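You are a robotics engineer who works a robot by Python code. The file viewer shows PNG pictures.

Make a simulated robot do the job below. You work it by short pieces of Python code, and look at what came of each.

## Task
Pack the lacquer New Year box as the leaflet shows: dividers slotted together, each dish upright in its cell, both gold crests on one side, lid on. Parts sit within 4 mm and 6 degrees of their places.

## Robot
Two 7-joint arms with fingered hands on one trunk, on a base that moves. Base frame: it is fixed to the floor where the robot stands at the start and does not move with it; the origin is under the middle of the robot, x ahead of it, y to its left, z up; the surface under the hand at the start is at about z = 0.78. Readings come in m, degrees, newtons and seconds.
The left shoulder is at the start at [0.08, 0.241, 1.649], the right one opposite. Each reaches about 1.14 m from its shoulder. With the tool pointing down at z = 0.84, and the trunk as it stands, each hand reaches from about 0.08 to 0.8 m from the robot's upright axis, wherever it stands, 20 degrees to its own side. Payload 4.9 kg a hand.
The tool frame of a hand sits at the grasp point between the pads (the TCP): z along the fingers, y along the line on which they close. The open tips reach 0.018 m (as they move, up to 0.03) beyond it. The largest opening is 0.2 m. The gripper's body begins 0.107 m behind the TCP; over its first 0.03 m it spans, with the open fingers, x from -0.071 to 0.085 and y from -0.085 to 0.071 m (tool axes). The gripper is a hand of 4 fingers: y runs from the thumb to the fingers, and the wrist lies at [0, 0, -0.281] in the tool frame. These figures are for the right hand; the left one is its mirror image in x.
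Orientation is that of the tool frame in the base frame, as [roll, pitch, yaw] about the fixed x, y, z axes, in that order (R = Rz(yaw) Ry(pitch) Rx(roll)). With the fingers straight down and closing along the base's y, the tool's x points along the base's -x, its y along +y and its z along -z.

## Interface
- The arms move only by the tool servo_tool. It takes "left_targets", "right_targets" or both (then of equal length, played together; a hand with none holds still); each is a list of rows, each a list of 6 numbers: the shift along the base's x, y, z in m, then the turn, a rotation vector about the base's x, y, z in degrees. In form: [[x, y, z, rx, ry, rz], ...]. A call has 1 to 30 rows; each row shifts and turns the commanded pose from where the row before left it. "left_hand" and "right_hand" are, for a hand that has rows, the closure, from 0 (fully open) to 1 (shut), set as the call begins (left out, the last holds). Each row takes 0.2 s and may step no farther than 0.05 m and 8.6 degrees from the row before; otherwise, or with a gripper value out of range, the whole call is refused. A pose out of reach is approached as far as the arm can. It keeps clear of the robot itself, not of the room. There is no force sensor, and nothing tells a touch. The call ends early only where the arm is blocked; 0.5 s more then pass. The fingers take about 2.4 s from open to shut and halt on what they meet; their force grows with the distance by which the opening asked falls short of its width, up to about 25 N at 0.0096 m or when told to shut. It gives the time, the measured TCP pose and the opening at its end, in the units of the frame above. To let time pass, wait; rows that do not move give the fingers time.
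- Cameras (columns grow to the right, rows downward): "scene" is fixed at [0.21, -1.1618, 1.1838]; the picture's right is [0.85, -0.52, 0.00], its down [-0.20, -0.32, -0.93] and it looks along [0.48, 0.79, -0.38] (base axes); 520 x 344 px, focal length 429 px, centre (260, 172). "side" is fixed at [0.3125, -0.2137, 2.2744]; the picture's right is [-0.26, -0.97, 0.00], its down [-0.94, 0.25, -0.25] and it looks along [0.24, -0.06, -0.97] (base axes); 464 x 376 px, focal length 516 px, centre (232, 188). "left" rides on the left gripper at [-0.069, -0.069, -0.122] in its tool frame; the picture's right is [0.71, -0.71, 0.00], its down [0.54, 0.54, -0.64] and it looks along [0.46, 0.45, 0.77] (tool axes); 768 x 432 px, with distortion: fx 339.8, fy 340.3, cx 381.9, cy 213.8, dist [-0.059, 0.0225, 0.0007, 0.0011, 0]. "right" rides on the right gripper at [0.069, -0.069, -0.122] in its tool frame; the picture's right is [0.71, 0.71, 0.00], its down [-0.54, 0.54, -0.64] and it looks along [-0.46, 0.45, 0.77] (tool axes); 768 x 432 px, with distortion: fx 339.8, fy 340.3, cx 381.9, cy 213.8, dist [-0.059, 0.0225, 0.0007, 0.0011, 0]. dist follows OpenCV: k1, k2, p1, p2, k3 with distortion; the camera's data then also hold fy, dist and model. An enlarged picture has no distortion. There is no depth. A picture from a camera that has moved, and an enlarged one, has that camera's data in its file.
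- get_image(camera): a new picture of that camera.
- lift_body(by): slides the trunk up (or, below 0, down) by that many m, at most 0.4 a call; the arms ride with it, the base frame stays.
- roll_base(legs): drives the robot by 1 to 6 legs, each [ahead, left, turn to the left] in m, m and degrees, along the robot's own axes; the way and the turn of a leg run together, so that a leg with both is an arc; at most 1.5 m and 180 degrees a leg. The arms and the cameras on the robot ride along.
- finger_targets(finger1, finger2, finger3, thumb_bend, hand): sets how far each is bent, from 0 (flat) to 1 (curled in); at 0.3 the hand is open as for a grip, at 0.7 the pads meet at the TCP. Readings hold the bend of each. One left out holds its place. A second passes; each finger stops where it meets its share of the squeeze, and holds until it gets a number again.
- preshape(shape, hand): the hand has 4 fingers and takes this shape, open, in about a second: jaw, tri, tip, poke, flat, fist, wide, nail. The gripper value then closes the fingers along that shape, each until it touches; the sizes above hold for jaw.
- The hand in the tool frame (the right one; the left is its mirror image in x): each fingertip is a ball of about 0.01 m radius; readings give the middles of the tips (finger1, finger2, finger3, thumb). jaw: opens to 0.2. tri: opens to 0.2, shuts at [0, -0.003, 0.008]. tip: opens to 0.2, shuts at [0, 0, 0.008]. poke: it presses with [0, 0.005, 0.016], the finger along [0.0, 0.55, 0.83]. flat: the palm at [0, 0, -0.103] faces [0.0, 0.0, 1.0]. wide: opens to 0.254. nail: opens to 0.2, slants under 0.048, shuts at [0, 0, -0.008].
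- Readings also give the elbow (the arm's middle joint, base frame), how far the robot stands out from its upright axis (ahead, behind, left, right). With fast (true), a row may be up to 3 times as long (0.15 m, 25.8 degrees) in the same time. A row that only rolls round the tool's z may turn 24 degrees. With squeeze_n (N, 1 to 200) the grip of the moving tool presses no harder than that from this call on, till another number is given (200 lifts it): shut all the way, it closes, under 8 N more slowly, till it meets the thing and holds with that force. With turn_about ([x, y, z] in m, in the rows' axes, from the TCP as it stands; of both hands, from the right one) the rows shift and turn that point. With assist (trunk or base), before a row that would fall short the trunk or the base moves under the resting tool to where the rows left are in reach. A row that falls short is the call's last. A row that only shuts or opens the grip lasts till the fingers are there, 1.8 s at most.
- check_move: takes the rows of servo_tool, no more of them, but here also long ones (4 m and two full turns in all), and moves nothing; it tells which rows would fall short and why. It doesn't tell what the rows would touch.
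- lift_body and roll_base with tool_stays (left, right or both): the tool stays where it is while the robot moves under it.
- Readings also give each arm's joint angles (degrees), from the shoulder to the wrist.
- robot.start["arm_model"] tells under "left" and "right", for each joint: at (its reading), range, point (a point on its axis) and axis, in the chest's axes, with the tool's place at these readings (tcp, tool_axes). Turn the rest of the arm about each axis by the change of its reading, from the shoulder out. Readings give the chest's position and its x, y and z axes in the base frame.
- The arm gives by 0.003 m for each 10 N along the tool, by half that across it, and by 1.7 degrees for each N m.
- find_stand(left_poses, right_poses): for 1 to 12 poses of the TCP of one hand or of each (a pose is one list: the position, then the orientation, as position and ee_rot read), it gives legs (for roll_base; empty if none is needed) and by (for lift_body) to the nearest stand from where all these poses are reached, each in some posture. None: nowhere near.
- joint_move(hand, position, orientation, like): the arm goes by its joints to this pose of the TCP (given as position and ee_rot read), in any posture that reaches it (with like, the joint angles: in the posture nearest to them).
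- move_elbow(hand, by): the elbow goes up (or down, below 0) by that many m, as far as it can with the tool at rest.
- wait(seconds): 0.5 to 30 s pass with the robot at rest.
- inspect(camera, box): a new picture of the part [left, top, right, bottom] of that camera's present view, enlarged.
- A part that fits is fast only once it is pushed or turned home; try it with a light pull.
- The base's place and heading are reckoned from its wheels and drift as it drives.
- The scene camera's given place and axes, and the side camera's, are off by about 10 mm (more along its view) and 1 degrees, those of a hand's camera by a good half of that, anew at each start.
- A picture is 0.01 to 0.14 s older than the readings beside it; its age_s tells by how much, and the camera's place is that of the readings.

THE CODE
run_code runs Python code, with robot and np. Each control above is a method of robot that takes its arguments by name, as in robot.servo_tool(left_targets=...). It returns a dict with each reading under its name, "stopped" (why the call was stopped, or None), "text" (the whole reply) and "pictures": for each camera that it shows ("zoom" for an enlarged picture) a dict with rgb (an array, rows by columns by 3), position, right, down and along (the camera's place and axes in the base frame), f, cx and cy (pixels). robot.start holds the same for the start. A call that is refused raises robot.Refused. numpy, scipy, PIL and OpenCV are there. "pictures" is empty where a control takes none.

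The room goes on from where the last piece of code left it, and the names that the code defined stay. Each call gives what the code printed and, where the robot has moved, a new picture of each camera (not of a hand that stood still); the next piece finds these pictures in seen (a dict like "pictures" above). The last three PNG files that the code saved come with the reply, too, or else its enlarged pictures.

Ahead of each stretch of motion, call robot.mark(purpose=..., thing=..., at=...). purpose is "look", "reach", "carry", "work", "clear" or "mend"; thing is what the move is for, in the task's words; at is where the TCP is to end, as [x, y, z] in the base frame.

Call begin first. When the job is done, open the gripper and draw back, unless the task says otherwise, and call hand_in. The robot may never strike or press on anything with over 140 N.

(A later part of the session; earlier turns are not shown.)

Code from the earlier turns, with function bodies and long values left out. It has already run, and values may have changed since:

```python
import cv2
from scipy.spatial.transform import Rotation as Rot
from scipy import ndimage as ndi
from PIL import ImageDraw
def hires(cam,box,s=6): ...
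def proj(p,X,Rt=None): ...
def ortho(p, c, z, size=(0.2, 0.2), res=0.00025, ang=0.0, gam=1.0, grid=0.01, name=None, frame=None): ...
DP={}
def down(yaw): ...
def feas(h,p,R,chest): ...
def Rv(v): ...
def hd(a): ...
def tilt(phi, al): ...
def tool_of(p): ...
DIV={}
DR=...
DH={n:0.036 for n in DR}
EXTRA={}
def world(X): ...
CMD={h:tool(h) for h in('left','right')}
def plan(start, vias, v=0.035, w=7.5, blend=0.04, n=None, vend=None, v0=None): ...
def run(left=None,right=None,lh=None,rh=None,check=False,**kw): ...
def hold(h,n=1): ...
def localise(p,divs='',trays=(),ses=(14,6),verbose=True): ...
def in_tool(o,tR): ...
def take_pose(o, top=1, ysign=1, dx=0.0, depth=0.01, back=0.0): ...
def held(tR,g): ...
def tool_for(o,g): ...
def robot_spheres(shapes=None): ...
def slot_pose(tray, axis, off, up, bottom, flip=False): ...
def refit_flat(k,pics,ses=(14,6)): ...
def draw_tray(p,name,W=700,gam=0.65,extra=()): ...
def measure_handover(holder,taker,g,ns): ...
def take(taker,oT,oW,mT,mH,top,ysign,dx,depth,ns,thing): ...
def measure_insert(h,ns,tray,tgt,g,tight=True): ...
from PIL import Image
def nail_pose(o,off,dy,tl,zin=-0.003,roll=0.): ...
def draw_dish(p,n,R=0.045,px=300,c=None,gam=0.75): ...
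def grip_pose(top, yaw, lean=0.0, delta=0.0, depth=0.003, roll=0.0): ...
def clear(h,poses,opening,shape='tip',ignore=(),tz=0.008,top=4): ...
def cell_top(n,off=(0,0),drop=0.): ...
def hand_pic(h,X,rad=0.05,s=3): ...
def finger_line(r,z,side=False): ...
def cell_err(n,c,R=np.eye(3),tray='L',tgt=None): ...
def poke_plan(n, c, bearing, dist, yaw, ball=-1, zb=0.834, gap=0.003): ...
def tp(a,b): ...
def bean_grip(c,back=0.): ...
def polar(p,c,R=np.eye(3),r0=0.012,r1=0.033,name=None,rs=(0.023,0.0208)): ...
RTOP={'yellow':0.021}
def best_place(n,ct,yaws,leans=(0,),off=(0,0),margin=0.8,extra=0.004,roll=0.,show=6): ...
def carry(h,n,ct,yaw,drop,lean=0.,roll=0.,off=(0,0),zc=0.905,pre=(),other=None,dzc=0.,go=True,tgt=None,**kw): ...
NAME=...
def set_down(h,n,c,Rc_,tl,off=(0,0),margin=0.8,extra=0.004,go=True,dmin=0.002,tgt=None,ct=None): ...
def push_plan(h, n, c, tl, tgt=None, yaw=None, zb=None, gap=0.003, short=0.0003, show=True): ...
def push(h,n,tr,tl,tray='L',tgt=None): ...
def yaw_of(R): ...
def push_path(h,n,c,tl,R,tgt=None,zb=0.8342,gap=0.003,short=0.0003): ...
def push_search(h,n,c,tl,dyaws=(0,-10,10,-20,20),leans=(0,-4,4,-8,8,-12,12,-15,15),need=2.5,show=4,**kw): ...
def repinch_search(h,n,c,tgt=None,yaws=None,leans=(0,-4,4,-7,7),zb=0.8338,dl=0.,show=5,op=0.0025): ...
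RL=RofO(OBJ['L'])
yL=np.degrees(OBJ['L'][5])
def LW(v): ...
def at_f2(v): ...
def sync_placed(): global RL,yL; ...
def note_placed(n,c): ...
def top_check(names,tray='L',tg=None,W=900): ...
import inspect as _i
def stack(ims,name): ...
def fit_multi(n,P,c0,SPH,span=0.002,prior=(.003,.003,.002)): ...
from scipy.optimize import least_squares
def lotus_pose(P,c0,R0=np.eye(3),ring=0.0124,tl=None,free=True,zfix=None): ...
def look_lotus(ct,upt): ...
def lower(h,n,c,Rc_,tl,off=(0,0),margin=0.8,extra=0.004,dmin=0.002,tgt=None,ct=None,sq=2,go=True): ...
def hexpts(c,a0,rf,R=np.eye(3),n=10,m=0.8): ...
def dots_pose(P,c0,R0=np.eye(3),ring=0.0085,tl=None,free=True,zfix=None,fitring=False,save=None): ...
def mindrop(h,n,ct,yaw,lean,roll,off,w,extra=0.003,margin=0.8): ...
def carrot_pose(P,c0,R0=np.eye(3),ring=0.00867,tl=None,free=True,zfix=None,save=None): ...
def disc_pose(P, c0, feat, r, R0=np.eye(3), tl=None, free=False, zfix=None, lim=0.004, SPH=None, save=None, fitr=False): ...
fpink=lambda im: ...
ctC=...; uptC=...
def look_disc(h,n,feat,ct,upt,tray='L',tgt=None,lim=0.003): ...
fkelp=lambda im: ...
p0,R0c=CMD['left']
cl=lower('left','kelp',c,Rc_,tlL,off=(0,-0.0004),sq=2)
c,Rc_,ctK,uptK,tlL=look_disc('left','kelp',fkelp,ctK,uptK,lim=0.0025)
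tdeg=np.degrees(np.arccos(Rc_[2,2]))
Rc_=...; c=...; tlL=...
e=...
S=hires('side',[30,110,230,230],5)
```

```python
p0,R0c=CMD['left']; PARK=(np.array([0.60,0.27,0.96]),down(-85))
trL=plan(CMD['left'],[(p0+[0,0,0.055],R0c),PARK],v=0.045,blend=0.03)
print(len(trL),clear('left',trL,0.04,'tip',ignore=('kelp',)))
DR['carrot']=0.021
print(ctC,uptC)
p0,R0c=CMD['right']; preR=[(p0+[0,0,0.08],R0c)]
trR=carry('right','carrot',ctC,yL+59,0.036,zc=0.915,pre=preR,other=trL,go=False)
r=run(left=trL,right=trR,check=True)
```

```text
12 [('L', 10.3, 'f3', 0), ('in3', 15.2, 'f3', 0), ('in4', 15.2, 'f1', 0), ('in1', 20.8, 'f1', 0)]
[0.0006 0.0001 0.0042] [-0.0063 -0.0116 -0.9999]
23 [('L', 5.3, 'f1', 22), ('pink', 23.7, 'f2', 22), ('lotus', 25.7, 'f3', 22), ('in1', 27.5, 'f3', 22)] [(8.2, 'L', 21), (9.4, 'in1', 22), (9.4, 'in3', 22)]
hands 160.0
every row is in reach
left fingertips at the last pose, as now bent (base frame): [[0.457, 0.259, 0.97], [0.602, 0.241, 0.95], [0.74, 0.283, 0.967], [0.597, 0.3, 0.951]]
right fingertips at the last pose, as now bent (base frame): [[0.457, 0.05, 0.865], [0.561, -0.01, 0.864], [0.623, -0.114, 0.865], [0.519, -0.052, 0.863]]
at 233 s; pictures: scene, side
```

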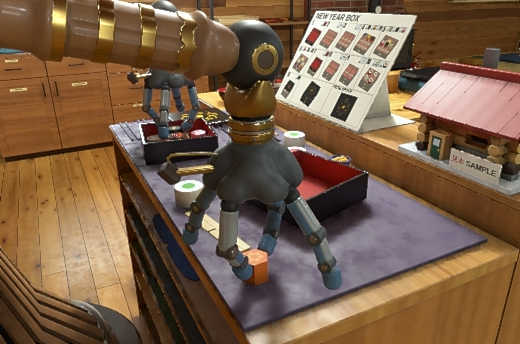

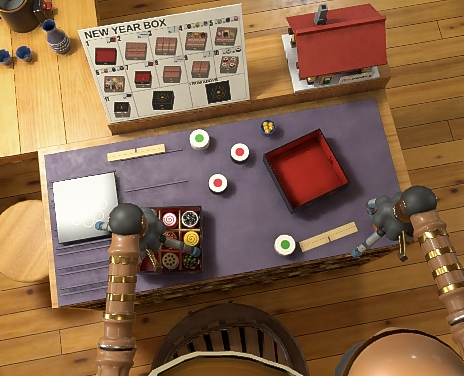

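```python
PC=hand_pic('right',DP['carrot'],0.06,4); tlC=tool_of(PC)
cC,RC,ya=carrot_pose(PC,tlC[0]+tlC[1]@ctC,tl=tlC); ctC=(cC-tlC[0])@tlC[1]; uptC=RC[:,2]@tlC[1]
def look_carrot(ct,upt):
    P=hires('right',[110,0,660,400],3); tl=localise(P,trays=['L'],ses=(20,8,4))
    c=tl[0]+tl[1]@ct; R0=Rot.from_rotvec(np.cross([0,0,1.],tl[1]@upt)).as_matrix()
    for _ in range(2): c,R0,ya=carrot_pose(P,c,R0,tl=tl)
    cell_err('carrot',c,R0); draw_tray(P,'L',W=800).save('z1.png')
    return c,R0,(c-tl[0])@tl[1],R0[:,2]@tl[1],tl
if abs(ctC[0])<0.002 and ctC[2]<0.006:
    trR=carry('right','carrot',ctC,yL+59,0.036,zc=0.915,pre=preR,other=trL,go=True,squeeze_n=5,dzc=0.001)
    c,Rc_,ctC,uptC,tl=look_carrot(ctC,uptC)
    lower('right','carrot',c,Rc_,tl,go=False)
    A=hires('left',[200,0,600,300],3); Image.fromarray((255*(A['rgb']/255.)**0.7).astype(np.uint8)).save('z2.png')
```

```text
dots 6 rms px 0.13 moved [ 0.3  0.1 -0.4  0.6 -0.7] flat normal 28.1 vs tray -18.3 in tool [0.5 0.5 4.6] up [-0.006 -0.012 -1.   ]
23 [('L', 4.8, 'f1', 22), ('pink', 23.1, 'f2', 22), ('lotus', 25.1, 'f3', 22), ('in1', 26.8, 'f3', 22)] [(8.2, 'L', 21), (8.8, 'in1', 22), (8.8, 'in3', 22)]
hands 160.3
left t=238.5 [0.5981 0.2709 0.9608] err mm [-1.9  0.9  0.8] deg [-0.12  0.18 -0.02] open 0.0395 q [10.7, 1.4, 11.5, 111.0, -0.2, -112.5, -107.4] chest z 1.5684
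   tips [[-0.1462, -0.0004, -0.0127], [-0.0008, 0.0301, 0.0084], [0.1463, -0.0004, -0.0126], [0.0, -0.0294, 0.0078]] [0.0, 0.62, 0.0, 0.62]
right t=238.5 [ 0.5396 -0.0336  0.8705] err mm [ 1.9 -3.2  2.1] deg [ 0.25  0.01 -0.2 ] open 0.0407 q [-84.2, 7.2, 44.6, 93.8, -5.0, -98.7, -6.2] chest z 1.5684
   tips [[0.1206, -0.0009, 0.0047], [-0.0005, 0.0312, 0.0083], [-0.1213, 0.0004, 0.0041], [0.0003, -0.0286, 0.0074]] [0.23, 0.62, 0.23, 0.62]
dl [ 0.1  1.6 -0.9] [0.02 0.09 0.03] n 3 res 0.07 0.2
dots 3 rms px 0.0 moved [ 0.3  0.1 -0.3 -1.9 -0. ] flat normal 43.9 vs tray -2.5 in tool [0.4 0.8 4.8] up [ 0.018  0.012 -1.   ]
dots 3 rms px 0.0 moved [-0.   0.   0.  -0.1 -0. ] flat normal 43.9 vs tray -2.5 in tool [0.4 0.8 4.8] up [ 0.02   0.013 -1.   ]
carrot top off [ 2.4 -0.8 35.8] bottom off [ 2.7 -1.4 35.8]
drop 31.5 [('L', 0.6, 'f1', 0), ('lotus', 21.0, 'f3', 0)] [('L', 1.3, 'f1', 0), ('pink', 19.3, 'f2', 0)] move [-2.2  1.7 -4.3]
at 238 s; pictures: scene, right, left, side, z1.png, z2.png
```

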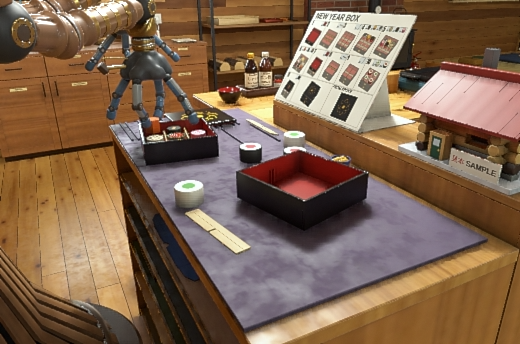

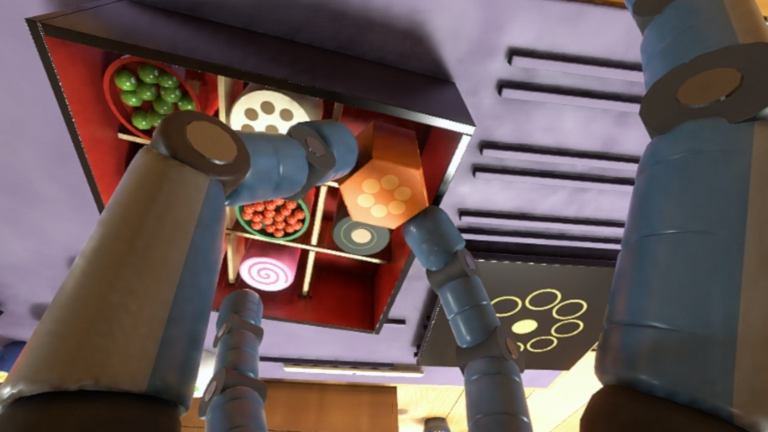

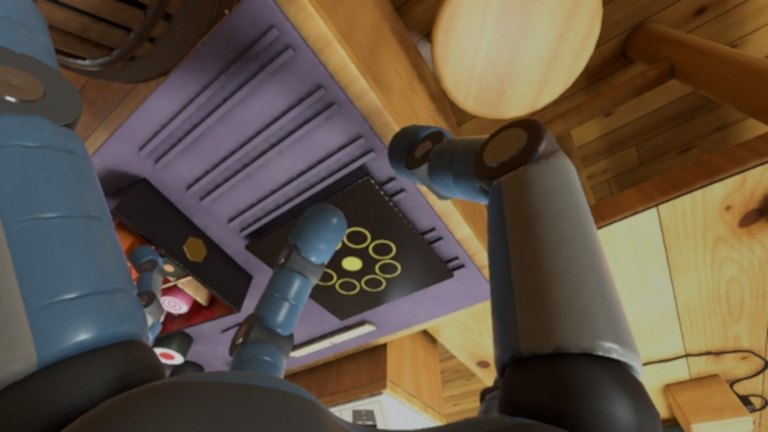

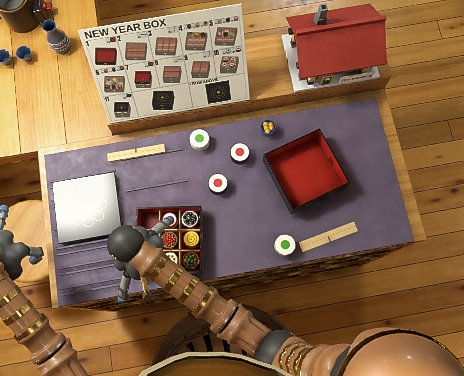

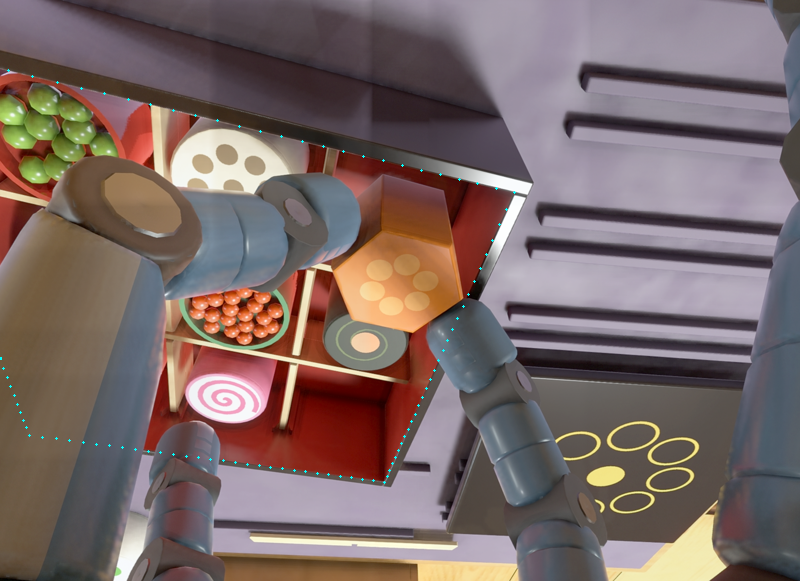

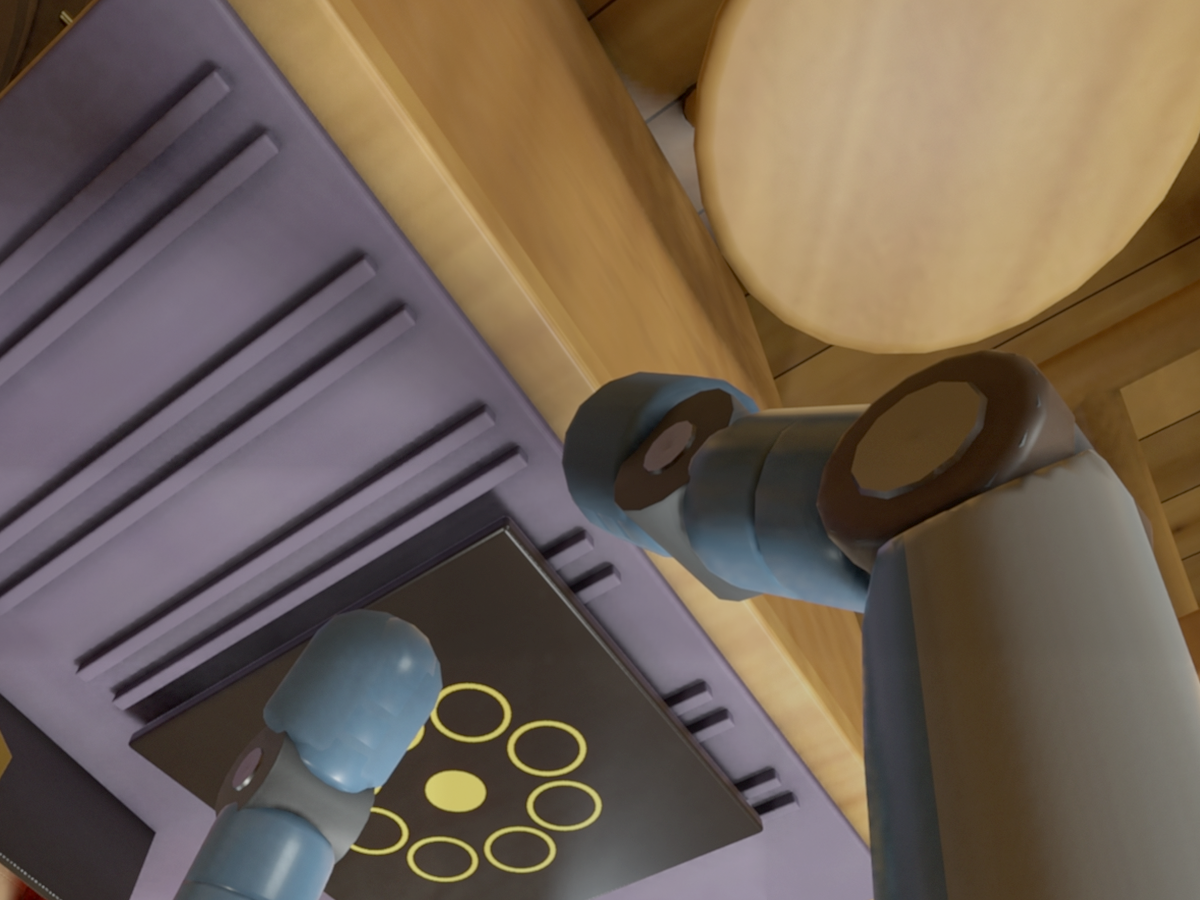

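```python
def carrot_pose(P,c0,R0=np.eye(3),ring=0.00867,tl=None,free=True,zfix=None,save=None):
    s=0.0001; g=np.arange(-0.0175,0.0175,s); X=c0+(g[None,:,None]*R0[:,0]+g[:,None,None]*R0[:,1])
    uv=proj(P,X.reshape(-1,3)).reshape(len(g),len(g),2).astype(np.float32)-.5
    im=cv2.remap(P['rgb'],uv[...,0],uv[...,1],cv2.INTER_CUBIC).astype(float); b=ndi.gaussian_filter(np.log((im[...,1]+5)/(im[...,0]+5)),2)
    gy,gx=np.gradient(b); a=np.linspace(0,2*np.pi,72,endpoint=False); rd=0.0041/s; K=np.zeros((2,101,101))
    for t in np.linspace(0,2*np.pi,720,endpoint=False):
        i,j=int(round(50+rd*np.sin(t))),int(round(50+rd*np.cos(t))); K[0,i,j]-=np.cos(t); K[1,i,j]-=np.sin(t)
    cl_=np.percentile(np.hypot(gx,gy),95); k=np.minimum(1,cl_/(np.hypot(gx,gy)+1e-9))
    sc=ndi.gaussian_filter(cv2.filter2D(gx*k,-1,K[0])+cv2.filter2D(gy*k,-1,K[1]),1.5); pts=[]; s0=sc.max()
    for _ in range(6):
        i,j=np.unravel_index(sc.argmax(),sc.shape)
        if sc[i,j]<0.45*s0: break
        di=(sc[i+1,j]-sc[i-1,j])/2/(2*sc[i,j]-sc[i+1,j]-sc[i-1,j]); dj=(sc[i,j+1]-sc[i,j-1])/2/(2*sc[i,j]-sc[i,j+1]-sc[i,j-1])
        pts.append([g[0]+(j+dj)*s,g[0]+(i+di)*s]); sc[max(0,i-45):i+45,max(0,j-45):j+45]=0
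    if save: Image.fromarray(im.astype(np.uint8)).save(save)
    pts=np.array(pts); U=proj(P,c0+pts@R0[:,:2].T); q=pts-(pts.mean(0) if len(pts)==6 else 0); ang=np.arctan2(q[:,1],q[:,0])
    a0=np.angle(np.exp(6j*ang).mean())/6; k=np.round((ang-a0)/(np.pi/3))
    def f(d):
        R=Rv([d[3],d[4],0])@R0; a=a0+d[5]+k*np.pi/3; M=np.c_[np.cos(a),np.sin(a),0*a]*ring
        e=(proj(P,c0+d[:3]*1e-3+M@R.T)-U).ravel()
        return np.r_[e/0.3,d[3:5]/(10 if free else 0.01),(c0[2]+d[2]*1e-3-zfix)/0.0003 if zfix else 0]
    r=least_squares(f,np.zeros(6)); d=r.x; c=c0+d[:3]*1e-3; R=Rv([d[3],d[4],0])@R0; nn=R@[np.cos(a0+d[5]),np.sin(a0+d[5]),0]; ya=np.degrees(np.arctan2(nn[1],nn[0]))%60
    print('dots',len(pts),'rms px',round(np.sqrt((r.fun[:-3]**2).mean())*.3,2),'moved',d[:5].round(1),'flat normal',round(ya,1),'vs tray',round((ya-yL+30)%60-30,1),*(('in tool',((c-tl[0])@tl[1]*1000).round(1),'up',(R[:,2]@tl[1]).round(3)) if tl else ()))
    return c,R,ya
c,Rc_,ctC,uptC,tl=look_carrot(ctC,uptC)
cl=lower('right','carrot',c,Rc_,tl,off=(0.0007,-0.0013),sq=2,margin=0.6,extra=0.003)
c,Rc_,ctC,uptC,tl=look_carrot(ctC,uptC)
print('tilt',np.degrees(np.arccos(Rc_[2,2])),cl)
```

```text
dl [ 0.1  1.6 -0.9] [0.02 0.09 0.03] n 3 res 0.06 0.2
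dots 6 rms px 0.08 moved [-0.1  0.2 -0.   1.2  0.7] flat normal 44.3 vs tray -2.1 in tool [0.6 0.8 4.8] up [-0.003  0.006 -1.   ]
dots 6 rms px 0.09 moved [ 0.  -0.  -0.   0.1  0. ] flat normal 44.3 vs tray -2.1 in tool [0.6 0.8 4.9] up [-0.004  0.006 -1.   ]
carrot top off [ 2.3 -0.7 35.8] bottom off [ 1.9 -0.6 35.8]
drop 31.0 [('L', 0.7, 'f1', 0), ('lotus', 19.8, 'f3', 0)] [('L', 1.7, 'f1', 0), ('pink', 18.8, 'f2', 0)] move [-1.5 -0.3 -4.8]
right t=239.4 [ 0.5382 -0.0309  0.8657] err mm [ 2.1 -0.3  2.1] deg [ 0.25 -0.07 -0.2 ] open 0.0413 q [-84.3, 7.0, 44.4, 93.5, -4.8, -98.2, -5.8] chest z 1.5684
   tips [[0.1313, 0.0004, -0.0025], [-0.0001, 0.0304, 0.0082], [-0.132, 0.0001, -0.0024], [0.0004, -0.0292, 0.0082]] [0.15, 0.62, 0.15, 0.62]
dl [-0.5 -0.1 -0.6] [-0.05  0.07 -0.  ] n 3 res 0.07 0.1
dots 6 rms px 0.08 moved [-0.4 -0.4 -0.   0.5 -0.5] flat normal 44.2 vs tray -2.2 in tool [0.6 0.2 4.9] up [-0.005 -0.006 -1.   ]
dots 6 rms px 0.09 moved [-0. -0. -0.  0. -0.] flat normal 44.2 vs tray -2.2 in tool [0.6 0.2 4.9] up [-0.005 -0.007 -1.   ]
carrot top off [-0.1 -0.9 31.3] bottom off [-0.1 -0.5 31.3]
tilt 0.6714507918641753 0.775
at 239 s; pictures: scene, right, side, z1.png
```

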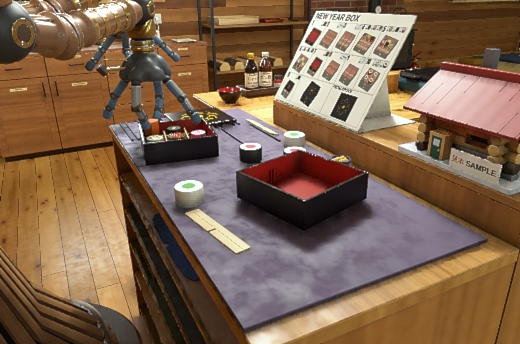

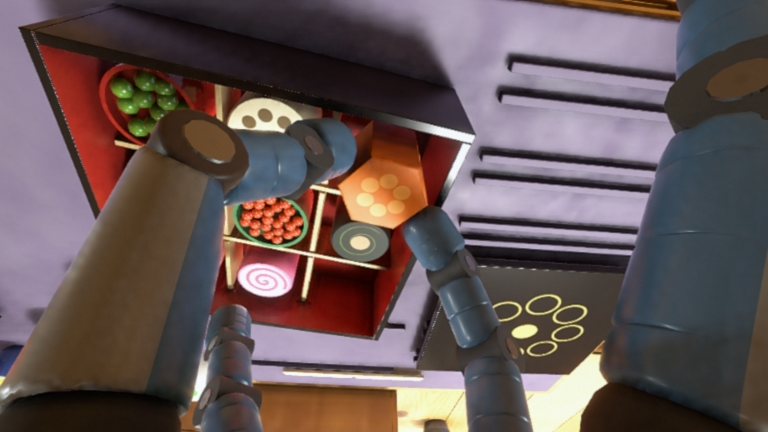

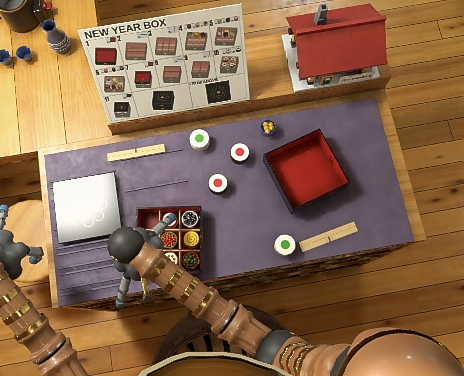

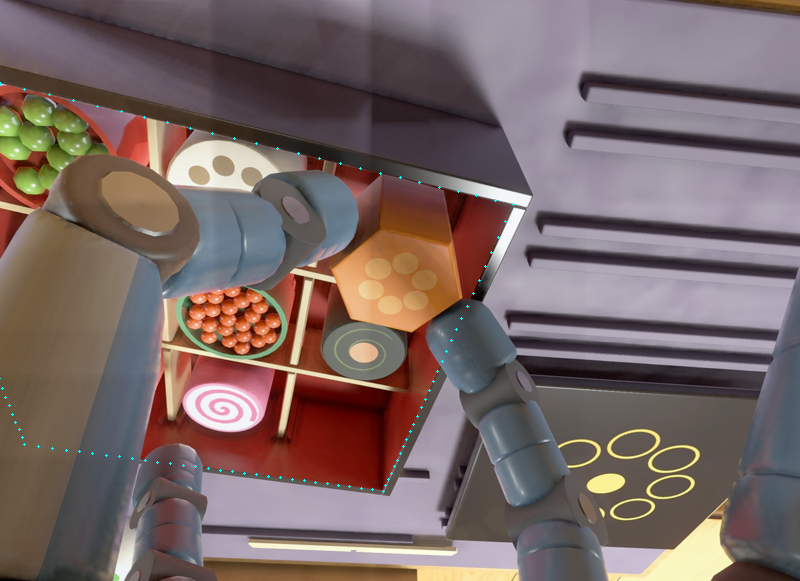

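```python
run(right=hold('right'),rh=1-0.047/0.2)
P=hires('right',[110,0,660,400],3); tl=localise(P,trays=['L'],ses=(20,8,4)); c=cell_top('carrot')
for _ in range(2): c,Rc_,ya=carrot_pose(P,c,tl=tl,save='z2.png')
cell_err('carrot',c,Rc_); draw_tray(P,'L',W=800).save('z1.png')
```

```text
right t=240.7 [ 0.5382 -0.031   0.8659] err mm [ 2.1 -0.4  2.3] deg [ 0.26 -0.07 -0.2 ] open 0.0457 q [-84.3, 6.9, 44.4, 93.5, -4.8, -98.2, -5.8] chest z 1.5684
   tips [[0.1428, 0.0004, -0.0112], [-0.0005, 0.0332, 0.0084], [-0.1422, 0.0, -0.0101], [0.0001, -0.0327, 0.0083]] [0.0, 0.61, 0.0, 0.61]
dl [-0.6 -0.2 -0.6] [-0.05  0.07  0.02] n 3 res 0.06 0.1
dots 6 rms px 0.06 moved [ 1.  -0.4 -0.7  0.5 -0.2] flat normal 38.2 vs tray -8.2 in tool [-0.   1.5 37.2] up [-0.002 -0.006 -1.   ]
dots 6 rms px 0.07 moved [ 0.   0.  -0.   0.5 -0.2] flat normal 38.2 vs tray -8.2 in tool [-0.   1.5 37.2] up [-0.002 -0.006 -1.   ]
carrot top off [ 1.1 -0.2 -0.8] bottom off [ 1.1  0.1 -0.8]
at 241 s; pictures: scene, right, side, z2.png, z1.png
```

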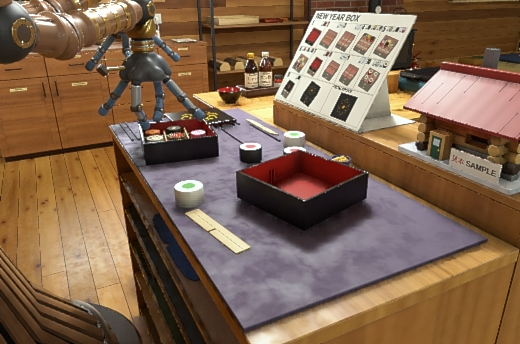

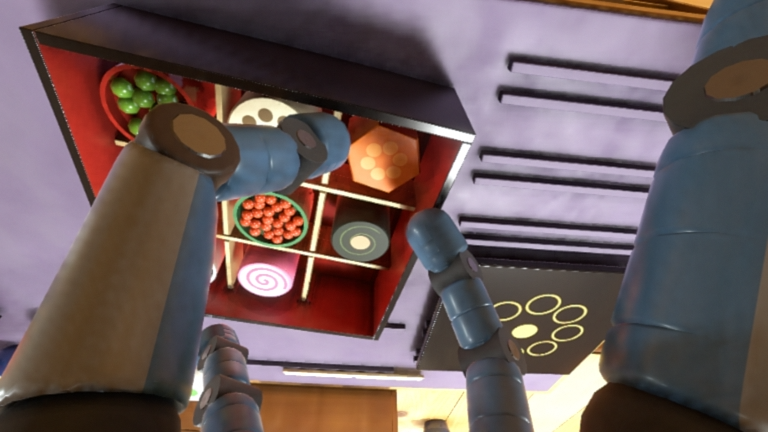

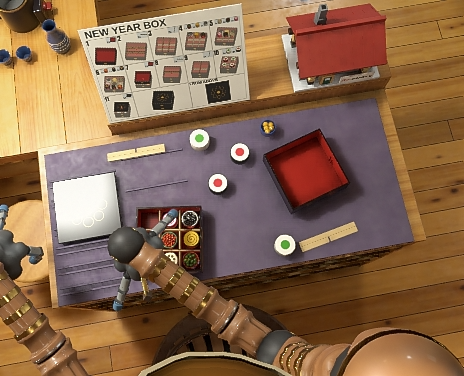

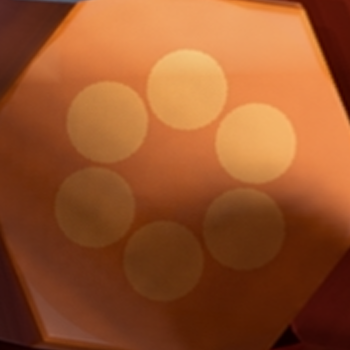

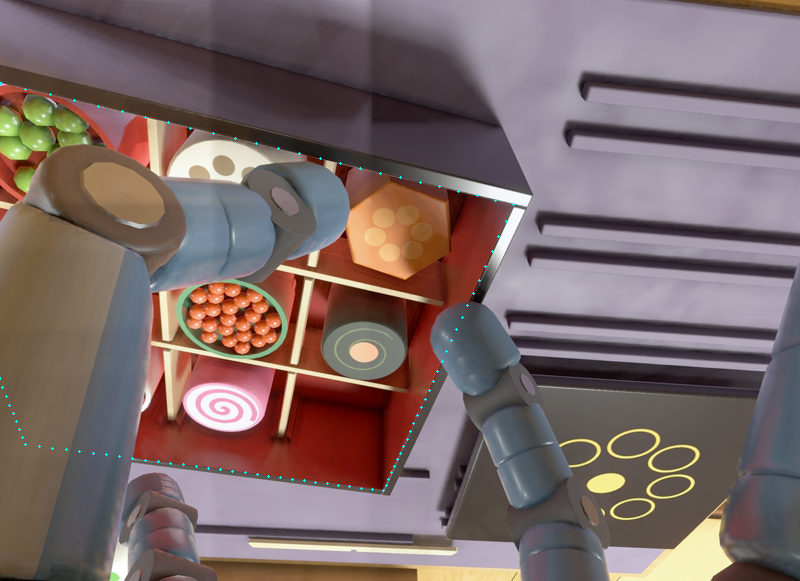

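```python
note_placed('carrot',c); cCar=c.copy()
def twist_path(h,c,tl,y0,dy,press=0.0015,lean=0.,shift=(0,0,0),n_tw=4):
    dz=tl[0]-CMD[h][0]; R0_=tilt(y0+90,lean)@down(y0); pc=np.r_[c[:2],c[2]+0.0105-press]
    def at(R,d=np.zeros(3)): return (pc+d-R[:,2]*0.008,R)
    A=at(R0_,np.array([0,0,0.008])); B=at(R0_)
    tr=plan((tl[0],CMD[h][1]),[A,B],v=0.012,w=5,blend=0.003,vend=0.001)
    tw=[at(Rv([0,0,dy*s])@R0_,np.array(shift)*s) for s in np.linspace(0,1,n_tw+1)]
    return tr,tw,dz
for lean in (0,-3,3,-6,6):
    tr,tw,dz=twist_path('right',cCar,tl,yL+41,9,lean=lean)
    print(lean,len(tr),clear('right',tr[-3:]+tw,0.008,'tip',ignore=('carrot',),top=2),clear('right',tr[-3:]+tw,0.008,'tipin',ignore=('carrot',),top=2),clear('right',tr[:2],0.04,'tip',ignore=('carrot',),top=1))
```

```text
0 5 [('L', -2.2, 'f1', 7), ('in3', 10.7, 'f1', 2)] [('L', -2.2, 'f1', 7), ('pink', 3.7, 'f2', 7)] [('L', -2.1, 'f1', 1)]
-3 6 [('L', -2.6, 'f1', 7), ('in3', 10.8, 'f1', 2)] [('L', -2.6, 'f1', 7), ('pink', 8.7, 'f2', 7)] [('L', -1.7, 'f1', 1)]
3 6 [('L', -1.8, 'f1', 7), ('beans', 6.7, 'f2', 4)] [('L', -1.8, 'f1', 7), ('in2', -0.6, 'f2', 2)] [('L', -1.6, 'f1', 1)]
-6 6 [('L', -3.0, 'f1', 7), ('in3', 10.8, 'f1', 2)] [('L', -3.0, 'f1', 7), ('in3', 10.8, 'f1', 2)] [('L', -1.7, 'f1', 1)]
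6 6 [('L', -1.4, 'f1', 7), ('beans', -0.7, 'f2', 4)] [('in2', -6.7, 'f2', 2), ('in4', -6.7, 'f2', 6)] [('L', -1.5, 'f1', 1)]
at 241 s; pictures: none, as the robot has not moved
```

```python
def twist_path(h,c,tl,y0,dy,press=0.0015,lean=0.,shift=(0,0,0),n_tw=4,dvec=np.zeros(3),hov=0.010):
    dz=tl[0]-CMD[h][0]; R0_=tilt(y0+90,lean)@down(y0); pc=np.r_[c[:2],c[2]+0.0105-press]
    def at(a,d=np.zeros(3)): Q=Rv([0,0,a]); R=Q@R0_; return (pc+Q@dvec+d-R[:,2]*0.008,R)
    A=at(0,np.array([0,0,hov])); B=at(0)
    tr=plan((tl[0],CMD[h][1]),[A,B],v=0.012,w=5,blend=0.003,vend=0.001)
    tw=[at(dy*s,np.array(shift)*s) for s in np.linspace(0,1,n_tw+1)]
    return tr,tw,dz
for op,dl in ((0.006,0.004),(0.006,0.006),(0.008,0.006),(0.010,0.007)):
    tr,tw,dz=twist_path('right',cCar,tl,yL+40.5,9,lean=-2,dvec=hd(yL-45)*dl,hov=0.016)
    print(op,dl,len(tr),clear('right',tr[-3:]+tw,op,'tip',ignore=('carrot',),top=2),clear('right',tr[-3:]+tw,op,'tipin',ignore=('carrot',),top=2),[clear('right',[t],max(op,0.047-0.016*i),'tip',ignore=('carrot',),top=1)[0][1] for i,t in enumerate(tr)])
```

```text
0.006 0.004 6 [('L', 0.1, 'f1', 7), ('in3', 9.3, 'f1', 2)] [('L', 0.1, 'f1', 7), ('pink', 6.8, 'f2', 7)] [0.3, 4.2, 8.7, 10.1, 3.9, 1.2]
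0.006 0.006 6 [('L', 1.1, 'f1', 7), ('in3', 8.3, 'f1', 2)] [('L', 1.1, 'f1', 7), ('pink', 6.6, 'f2', 7)] [0.4, 4.6, 9.4, 11.2, 5.1, 2.4]
0.008 0.006 6 [('L', 0.6, 'f1', 7), ('in3', 7.8, 'f1', 2)] [('L', 0.6, 'f1', 7), ('pink', 6.6, 'f2', 7)] [0.4, 4.6, 9.4, 10.7, 4.6, 1.9]
0.01 0.007 6 [('L', 0.5, 'f1', 7), ('in3', 6.9, 'f1', 2)] [('L', 0.5, 'f1', 7), ('pink', 6.5, 'f2', 7)] [0.4, 4.9, 9.7, 10.7, 4.6, 1.9]
at 241 s; pictures: none, as the robot has not moved
```

```python
tr,tw,dz=twist_path('right',cCar,tl,yL+40.5,9,lean=-2,dvec=hd(yL-45)*0.006,hov=0.016)
robot.mark(purpose='work',thing=NAME['carrot'],at=tw[-1][0].tolist())
run(right=[(p-dz,R) for p,R in tr+tw],rh=1-0.006/0.2,squeeze_n=20)
P=hires('right',[110,0,660,400],3); tl=localise(P,trays=['L'],ses=(20,8,4)); print((tl[0]-tw[-1][0])*1000)
draw_tray(P,'L',W=800).save('z1.png')
try:
    c=cCar.copy()
    for _ in range(2): c,Rc_,ya=carrot_pose(P,c,tl=tl,save='z2.png',free=False,zfix=cCar[2])
    cell_err('carrot',c,Rc_)
except Exception as e: print(e)
```

```text
right t=243.4 [ 0.542  -0.0337  0.8487] err mm [1.  0.1 5.4] deg [-0.09  0.05 -0.12] open 0.0045 q [-83.4, 7.5, 43.4, 90.4, -7.1, -95.9, 3.7] chest z 1.5684
   tips [[0.1404, -0.0001, -0.0092], [0.0007, 0.0123, 0.008], [-0.1457, -0.0002, -0.0126], [-0.0003, -0.0119, 0.008]] [0.0, 0.7, 0.0, 0.69]
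dl [ 0.6 -0.5 -1.1] [0.06 0.09 0.01] n 3 res 0.22 0.4
[0.1012 0.3552 2.443 ]
dots 6 rms px 15.94 moved [ 0.3  3.7  4.8 -0.   0. ] flat normal 22.6 vs tray -23.8 in tool [ 8.8  1.6 14.3] up [-0.034 -0.002 -0.999]
dots 6 rms px 11.02 moved [-12.3   1.1  22.1  -0.   -0. ] flat normal 37.4 vs tray -9.0 in tool [16.1 -7.7 -8.1] up [-0.034 -0.002 -0.999]
carrot top off [-11.7   1.6  26.2] bottom off [-11.7   1.6  26.2]
at 243 s; pictures: scene, right, side, z1.png, z2.png
```

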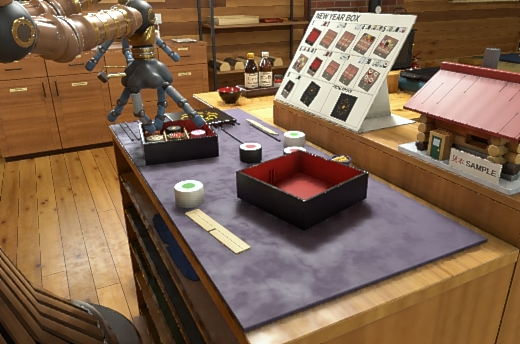

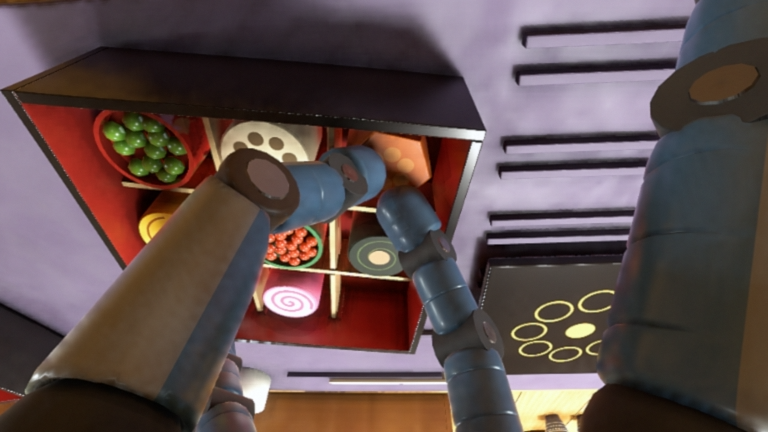

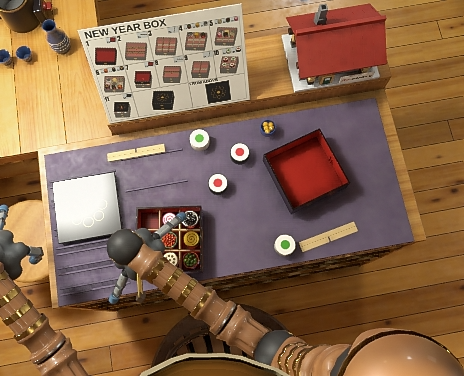

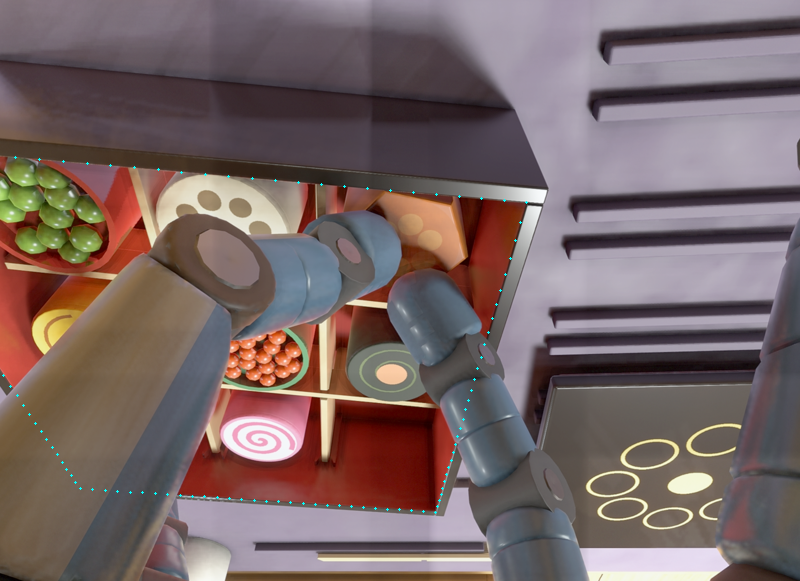

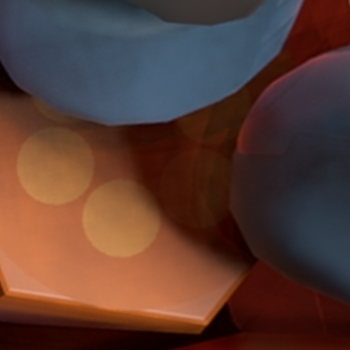

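```python
def show_hex(P,c,ya,name,z=None):
    im=ortho(P,c,c[2],size=(0.06,0.06),res=0.0001,ang=yL,gam=0.7,grid=0); d=ImageDraw.Draw(im)
    for k in range(6):
        a=np.radians(ya+60*k); x,y=300-86.7*np.sin(a),300-86.7*np.cos(a); d.ellipse([x-41,y-41,x+41,y+41],outline=(0,255,255))
        a1,a2=a-np.pi/6,a+np.pi/6; d.line([300-214*np.sin(a1),300-214*np.cos(a1),300-214*np.sin(a2),300-214*np.cos(a2)],fill=(0,255,0))
    im.save(name)
show_hex(P,cCar,0,'z1.png'); show_hex(P,cCar,-8.2,'z2.png')
```

```text
at 243 s; pictures: z1.png, z2.png
```

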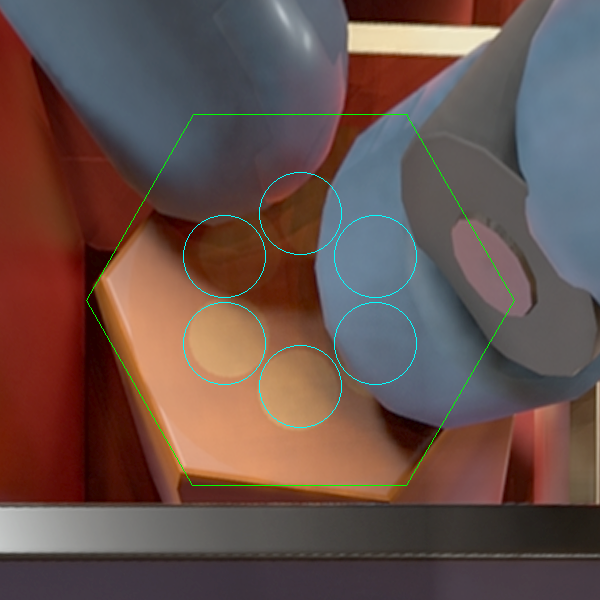

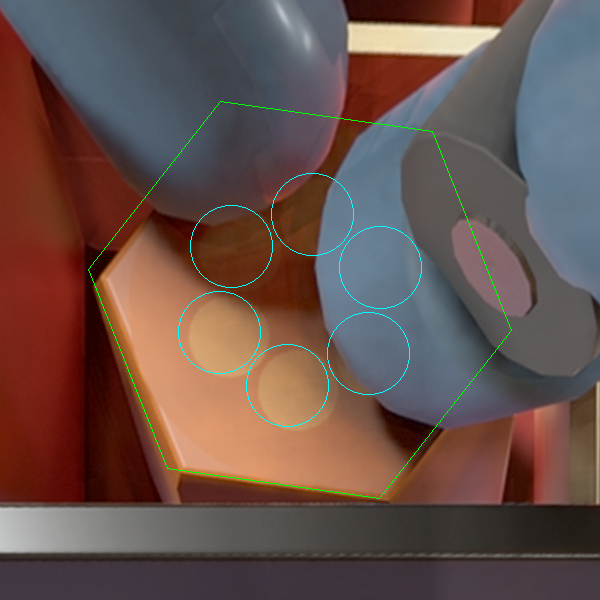

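```python
cCar=cCar+RL@np.array([-0.0003,-0.0008,0])
def edge_pinch(c,r,y0,dl,dvec_heading,zb,lean,a=0.,shift=np.zeros(3)):
    Q=Rv([0,0,a]); R=Q@tilt(y0+90,lean)@down(y0); pc=np.r_[c[:2],zb]+Q@hd(dvec_heading)*dl+shift
    return (pc-R[:,2]*0.008,R)
zb=0.8362
for dl in (0.010,0.012,0.014):
  for y0 in (38,41,44):
    rho=0.0212+np.sqrt(0.0115**2-(zb-0.8287)**2); half=np.sqrt(rho**2-dl**2); op=2*(half-0.01)
    G0=edge_pinch(cCar,0.0212,yL+y0,dl,yL+y0-90,zb,-2); G1=edge_pinch(cCar,0.0212,yL+y0,dl,yL+y0-90,zb,-2,8)
    print(dl,y0,round(op,4),clear('right',[G0,G1],op+0.006,'tip',ignore=('carrot',),top=3),clear('right',[G0,G1],op-0.002,'tipin',ignore=('carrot',),top=1))
```

```text
0.01 38 0.0364 [('L', -6.7, 'f3', 0), ('kelp', 1.0, 'f1', 0), ('in1', 2.5, 'f3', 0)] [('L', -4.6, 'f3', 0)]
0.01 41 0.0364 [('L', -5.2, 'f3', 0), ('lotus', 1.9, 'f3', 1), ('kelp', 2.2, 'f1', 0)] [('L', -3.2, 'f3', 0)]
0.01 44 0.0364 [('L', -6.5, 'f1', 1), ('lotus', 1.0, 'f3', 1), ('in1', 2.5, 'f3', 0)] [('L', -4.4, 'f1', 1)]
0.012 38 0.0348 [('L', -5.2, 'f3', 0), ('kelp', -0.3, 'f1', 0), ('lotus', 1.7, 'f3', 1)] [('L', -3.1, 'f3', 0)]
0.012 41 0.0348 [('L', -3.5, 'f3', 0), ('kelp', 0.8, 'f1', 0), ('lotus', 0.8, 'f3', 1)] [('L', -1.6, 'f3', 0)]
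0.012 44 0.0348 [('L', -5.0, 'f1', 1), ('lotus', 0.0, 'f3', 1), ('kelp', 2.0, 'f1', 0)] [('L', -2.9, 'f1', 1)]
0.014 38 0.0329 [('L', -3.5, 'f3', 0), ('kelp', -1.3, 'f1', 0), ('lotus', 0.6, 'f3', 1)] [('L', -1.5, 'f3', 0)]
0.014 41 0.0329 [('L', -1.9, 'f3', 0), ('kelp', -0.4, 'f1', 0), ('lotus', -0.1, 'f3', 1)] [('L', -0.0, 'f3', 0)]
0.014 44 0.0329 [('L', -3.3, 'f1', 1), ('lotus', -0.7, 'f3', 1), ('kelp', 0.6, 'f1', 0)] [('L', -1.4, 'f1', 1)]
at 243 s; pictures: none, as the robot has not moved
```

```python
note_placed('carrot',cCar); DH['kelp']=0.041; sync_placed()
print(DP['chest'])
for sgn,yp in ((-1,yL-45),(1,yL+135)):
  for y in (-10,0,10,20,30):
    res=[]
    for roll in (0,3,6):
      for ln in (-4,-2,0,2,4):
        P_=grip_pose(DP['chest'],y,ln,sgn*0.010,depth=0.0035,roll=roll); a=clear('right',[(P_[0]+[0,0,z],P_[1]) for z in(0,0.02,0.04,0.07)],0.054,'tip',ignore=('chest',),top=1)[0]; b=clear('right',[P_],0.04,'tipin',ignore=('chest',),top=1)[0]
        res.append((min(a[1],b[1]),roll,ln,a[:3],b[:3]))
    res.sort(key=lambda a:-a[0]); print(sgn,y,res[0],[ (r[0],r[2]) for r in res if r[1]==3])
  for roll in (0,3,6):
    print('place',sgn,roll); o=best_place('chest',np.array([-sgn*0.0105,0,0.003]),[yp-4,yp,yp+4],leans=(-4,-2,0,2,4),off=(-0.003,-0.003),roll=roll,show=3)
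```

```text
[ 0.8372 -0.4669  0.824 ]
-1 -10 (4.2, 3, -4, ('U', 4.2, 'f3'), ('U', 8.0, 'f3')) [(4.2, -4), (3.9, -2), (3.5, 0), (3.2, 2), (2.8, 4)]
-1 0 (2.8, 3, -4, ('U', 2.8, 'f3'), ('U', 6.5, 'f3')) [(2.8, -4), (2.7, -2), (2.5, 0), (2.3, 2), (2.1, 4)]
-1 10 (-0.7, 0, 4, ('ledge', -0.1, 'f1'), ('R2', -0.7, 'f0')) [(-0.8, 4), (-3.3, 2), (-4.1, 0), (-4.4, -2), (-4.7, -4)]
-1 20 (-3.8, 0, 4, ('ledge', 1.5, 'f1'), ('R2', -3.8, 'f0')) [(-3.8, 4), (-7.9, 2), (-12.0, 0), (-16.1, -2), (-20.2, -4)]
-1 30 (-18.1, 6, -2, ('hbase', -18.1, 'f2'), ('R2', -16.1, 'f0')) [(-18.9, -2), (-19.3, 0), (-19.4, 2), (-19.6, 4), (-20.2, -4)]
place -1 0
(19, np.float64(-58.6), -4, [('L', 1.1, 'f1', 0), ('kelp', 4.4, 'f3', 0)], [('L', 3.1, 'f1', 0)])
(19, np.float64(-58.6), -2, [('L', 1.0, 'f1', 0), ('kelp', 4.2, 'f3', 0)], [('L', 3.0, 'f1', 0)])
(19, np.float64(-58.6), 0, [('L', 1.0, 'f1', 0), ('kelp', 4.1, 'f3', 0)], [('L', 3.0, 'f1', 0)])
place -1 3
(20, np.float64(-54.6), -4, [('L', 0.8, 'f1', 0), ('kelp', 2.5, 'f3', 0)], [('L', 2.5, 'f1', 0)])
(21, np.float64(-54.6), -2, [('L', 1.2, 'f1', 0), ('kelp', 3.1, 'f3', 0)], [('L', 3.0, 'f1', 0)])
(21, np.float64(-58.6), -4, [('L', 1.1, 'f3', 0), ('kelp', 4.5, 'f3', 0)], [('L', 3.1, 'f3', 0)])
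place -1 6
(20, np.float64(-54.6), -4, [('kelp', 1.3, 'f3', 0), ('L', 1.9, 'f1', 0)], [('kelp', 2.8, 'f3', 0)])
(20, np.float64(-54.6), -2, [('kelp', 1.3, 'f3', 0), ('L', 1.8, 'f1', 0)], [('kelp', 2.7, 'f3', 0)])
(20, np.float64(-54.6), 0, [('kelp', 1.2, 'f3', 0), ('L', 1.7, 'f1', 0)], [('kelp', 2.7, 'f3', 0)])
1 -10 (5.3, 6, -4, ('U', 5.3, 'f3'), ('U', 9.5, 'f3')) [(4.6, 4), (4.5, 2), (4.4, 0), (4.3, -2), (4.1, -4)]
1 0 (5.3, 3, -4, ('U', 5.3, 'f3'), ('U', 9.5, 'f3')) [(5.3, -4), (5.2, -2), (5.0, 0), (4.8, 2), (4.5, 4)]
1 10 (1.7, 0, 4, ('ledge', 3.8, 'f1'), ('R2', 1.7, 'f0')) [(1.6, 4), (-0.2, 2), (-0.8, 0), (-1.4, -2), (-1.9, -4)]
1 20 (-3.8, 0, 4, ('U', 6.5, 'f3'), ('R2', -3.8, 'f0')) [(-3.8, 4), (-7.9, 2), (-12.0, 0), (-16.1, -2), (-20.2, -4)]
1 30 (-7.6, 6, 4, ('hbase', -7.6, 'f2'), ('R2', -3.8, 'f0')) [(-8.1, 2), (-8.3, 4), (-12.0, 0), (-16.1, -2), (-20.2, -4)]
place 1 0
(19, np.float64(121.4), 4, [('L', 1.1, 'f3', 0), ('kelp', 4.4, 'f1', 0)], [('L', 3.1, 'f3', 0)])
(19, np.float64(121.4), 0, [('L', 1.0, 'f3', 0), ('kelp', 4.1, 'f1', 0)], [('L', 3.0, 'f3', 0)])
(19, np.float64(121.4), 2, [('L', 1.0, 'f3', 0), ('kelp', 4.2, 'f1', 0)], [('L', 3.0, 'f3', 0)])
place 1 3
(20, np.float64(117.4), 4, [('L', 0.8, 'f1', 0), ('pink', 4.9, 'f3', 0)], [('L', 2.5, 'f1', 0)])
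(21, np.float64(117.4), 2, [('L', 1.2, 'f1', 0), ('pink', 5.6, 'f3', 0)], [('L', 3.0, 'f1', 0)])
(21, np.float64(117.4), 0, [('L', 1.1, 'f1', 0), ('pink', 5.3, 'f3', 0)], [('L', 2.9, 'f1', 0)])
place 1 6
(18, np.float64(117.4), 2, [('L', 0.8, 'f1', 0), ('pink', 1.6, 'f3', 0)], [('L', 2.5, 'f1', 0)])
(18, np.float64(117.4), 4, [('L', 0.8, 'f1', 0), ('pink', 1.8, 'f3', 0)], [('L', 2.5, 'f1', 0)])
(19, np.float64(117.4), 0, [('L', 1.2, 'f1', 0), ('pink', 2.3, 'f3', 0)], [('L', 2.9, 'f1', 0)])
at 243 s; pictures: none, as the robot has not moved
```

```python
p0,R0c=CMD['right']; GCh=grip_pose(DP['chest'],-10,-2,-0.010,depth=0.0035,roll=2.5); HCh=(GCh[0]+[0,0,0.042],GCh[1])
up=(p0+[0,0,0.026],R0c)
tr1=plan(CMD['right'],[up],v=0.02,vend=0.012)
tr2=plan(up,[(p0+[0.02,-0.03,0.062],R0c),(HCh[0]+[-0.02,0.02,0.03],HCh[1]),HCh],v=0.045,blend=0.03,v0=0.012)
print(len(tr1),len(tr2),clear('right',tr1,0.006,'tip',ignore=('carrot',),top=2),clear('right',tr2,0.054,'tip'))
robot.mark(purpose='reach',thing=NAME['chest'],at=GCh[0].tolist())
run(right=tr1); run(right=tr2,rh=1-0.054/0.2)
SPH=robot_spheres(); P=hand_pic('right',DP['chest'],0.06,4); tl=tool_of(P)
c=fit_multi('chest',P,DP['chest'],SPH); ct=(c-tl[0])@tl[1]; print(c,ct*1000)
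draw_dish(P,'chest',c=c,px=500,R=0.055).save('z1.png'); polar(P,c).save('z2.png')
top_check(['peas','yellow','beans','lotus','roe'])
```

```text
2 16 [('L', 5.9, 'f1', 0), ('in1', 16.5, 'f3', 0)] [('L', 20.5, 'f1', 0), ('ledge', 28.1, 'f1', 15), ('U', 28.4, 'f3', 15), ('chest', 29.1, 'f3', 15)]
right t=244.3 [ 0.5429 -0.036   0.8727] err mm [ 1.9 -2.3  3.4] deg [-0.09  0.1  -0.17] open 0.0053 q [-83.2, 7.3, 42.8, 93.7, -7.0, -99.1, 3.7] chest z 1.5683
   tips [[0.1369, 0.0004, -0.0038], [-0.0007, 0.0126, 0.0079], [-0.1457, -0.0002, -0.0126], [0.0011, -0.0128, 0.0092]] [0.07, 0.69, 0.0, 0.69]
right t=248.4 [ 0.8383 -0.4792  0.8731] err mm [ 3.1 -2.8  2.6] deg [-0.19 -0.3   0.06] open 0.0543 q [-23.6, 34.9, 57.0, 65.6, -29.9, -83.4, -16.1] chest z 1.5691
   tips [[0.1457, 0.0009, -0.013], [0.0, 0.0371, 0.0075], [-0.1457, -0.0002, -0.0126], [0.0003, -0.0372, 0.0081]] [0.0, 0.59, 0.0, 0.59]
[(-793, [0.1, -2.1, 0.2]), (-569, [4.5, -5.5, -8.2]), (-567, [4.5, -5.5, -8.2])]
[ 0.8374 -0.469   0.8242] [11.6896 -5.1009 48.279 ]
tray L [ 0.581  -0.1008  0.8458] moved mm [-0.04  0.02  0.02] deg 0.0 [('si+x', 0.7), ('si-y', 1.1), ('si-x', 0.6), ('si+y', 0.6), ('sc+x', 0.3), ('sc-y', 0.8), ('sc-x', 0.5), ('sc+y', 0.4)]
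peas top off [ 0.5 -0.7 -0. ] bottom off [ 0.5 -0.7 -0. ]
yellow top off [ 1.4 -2.8 -0. ] bottom off [ 1.4 -2.8 -0. ]
beans top off [ 0.1  0.9 -0. ] bottom off [ 0.1  0.9 -0. ]
lotus top off [ 1.4 -0.9  0. ] bottom off [ 1.4 -0.9  0. ]
roe top off [ 0.1  1.5 -0. ] bottom off [ 0.1  1.5 -0. ]
at 248 s; pictures: scene, right, side, z1.png, z2.png, z3.png
```

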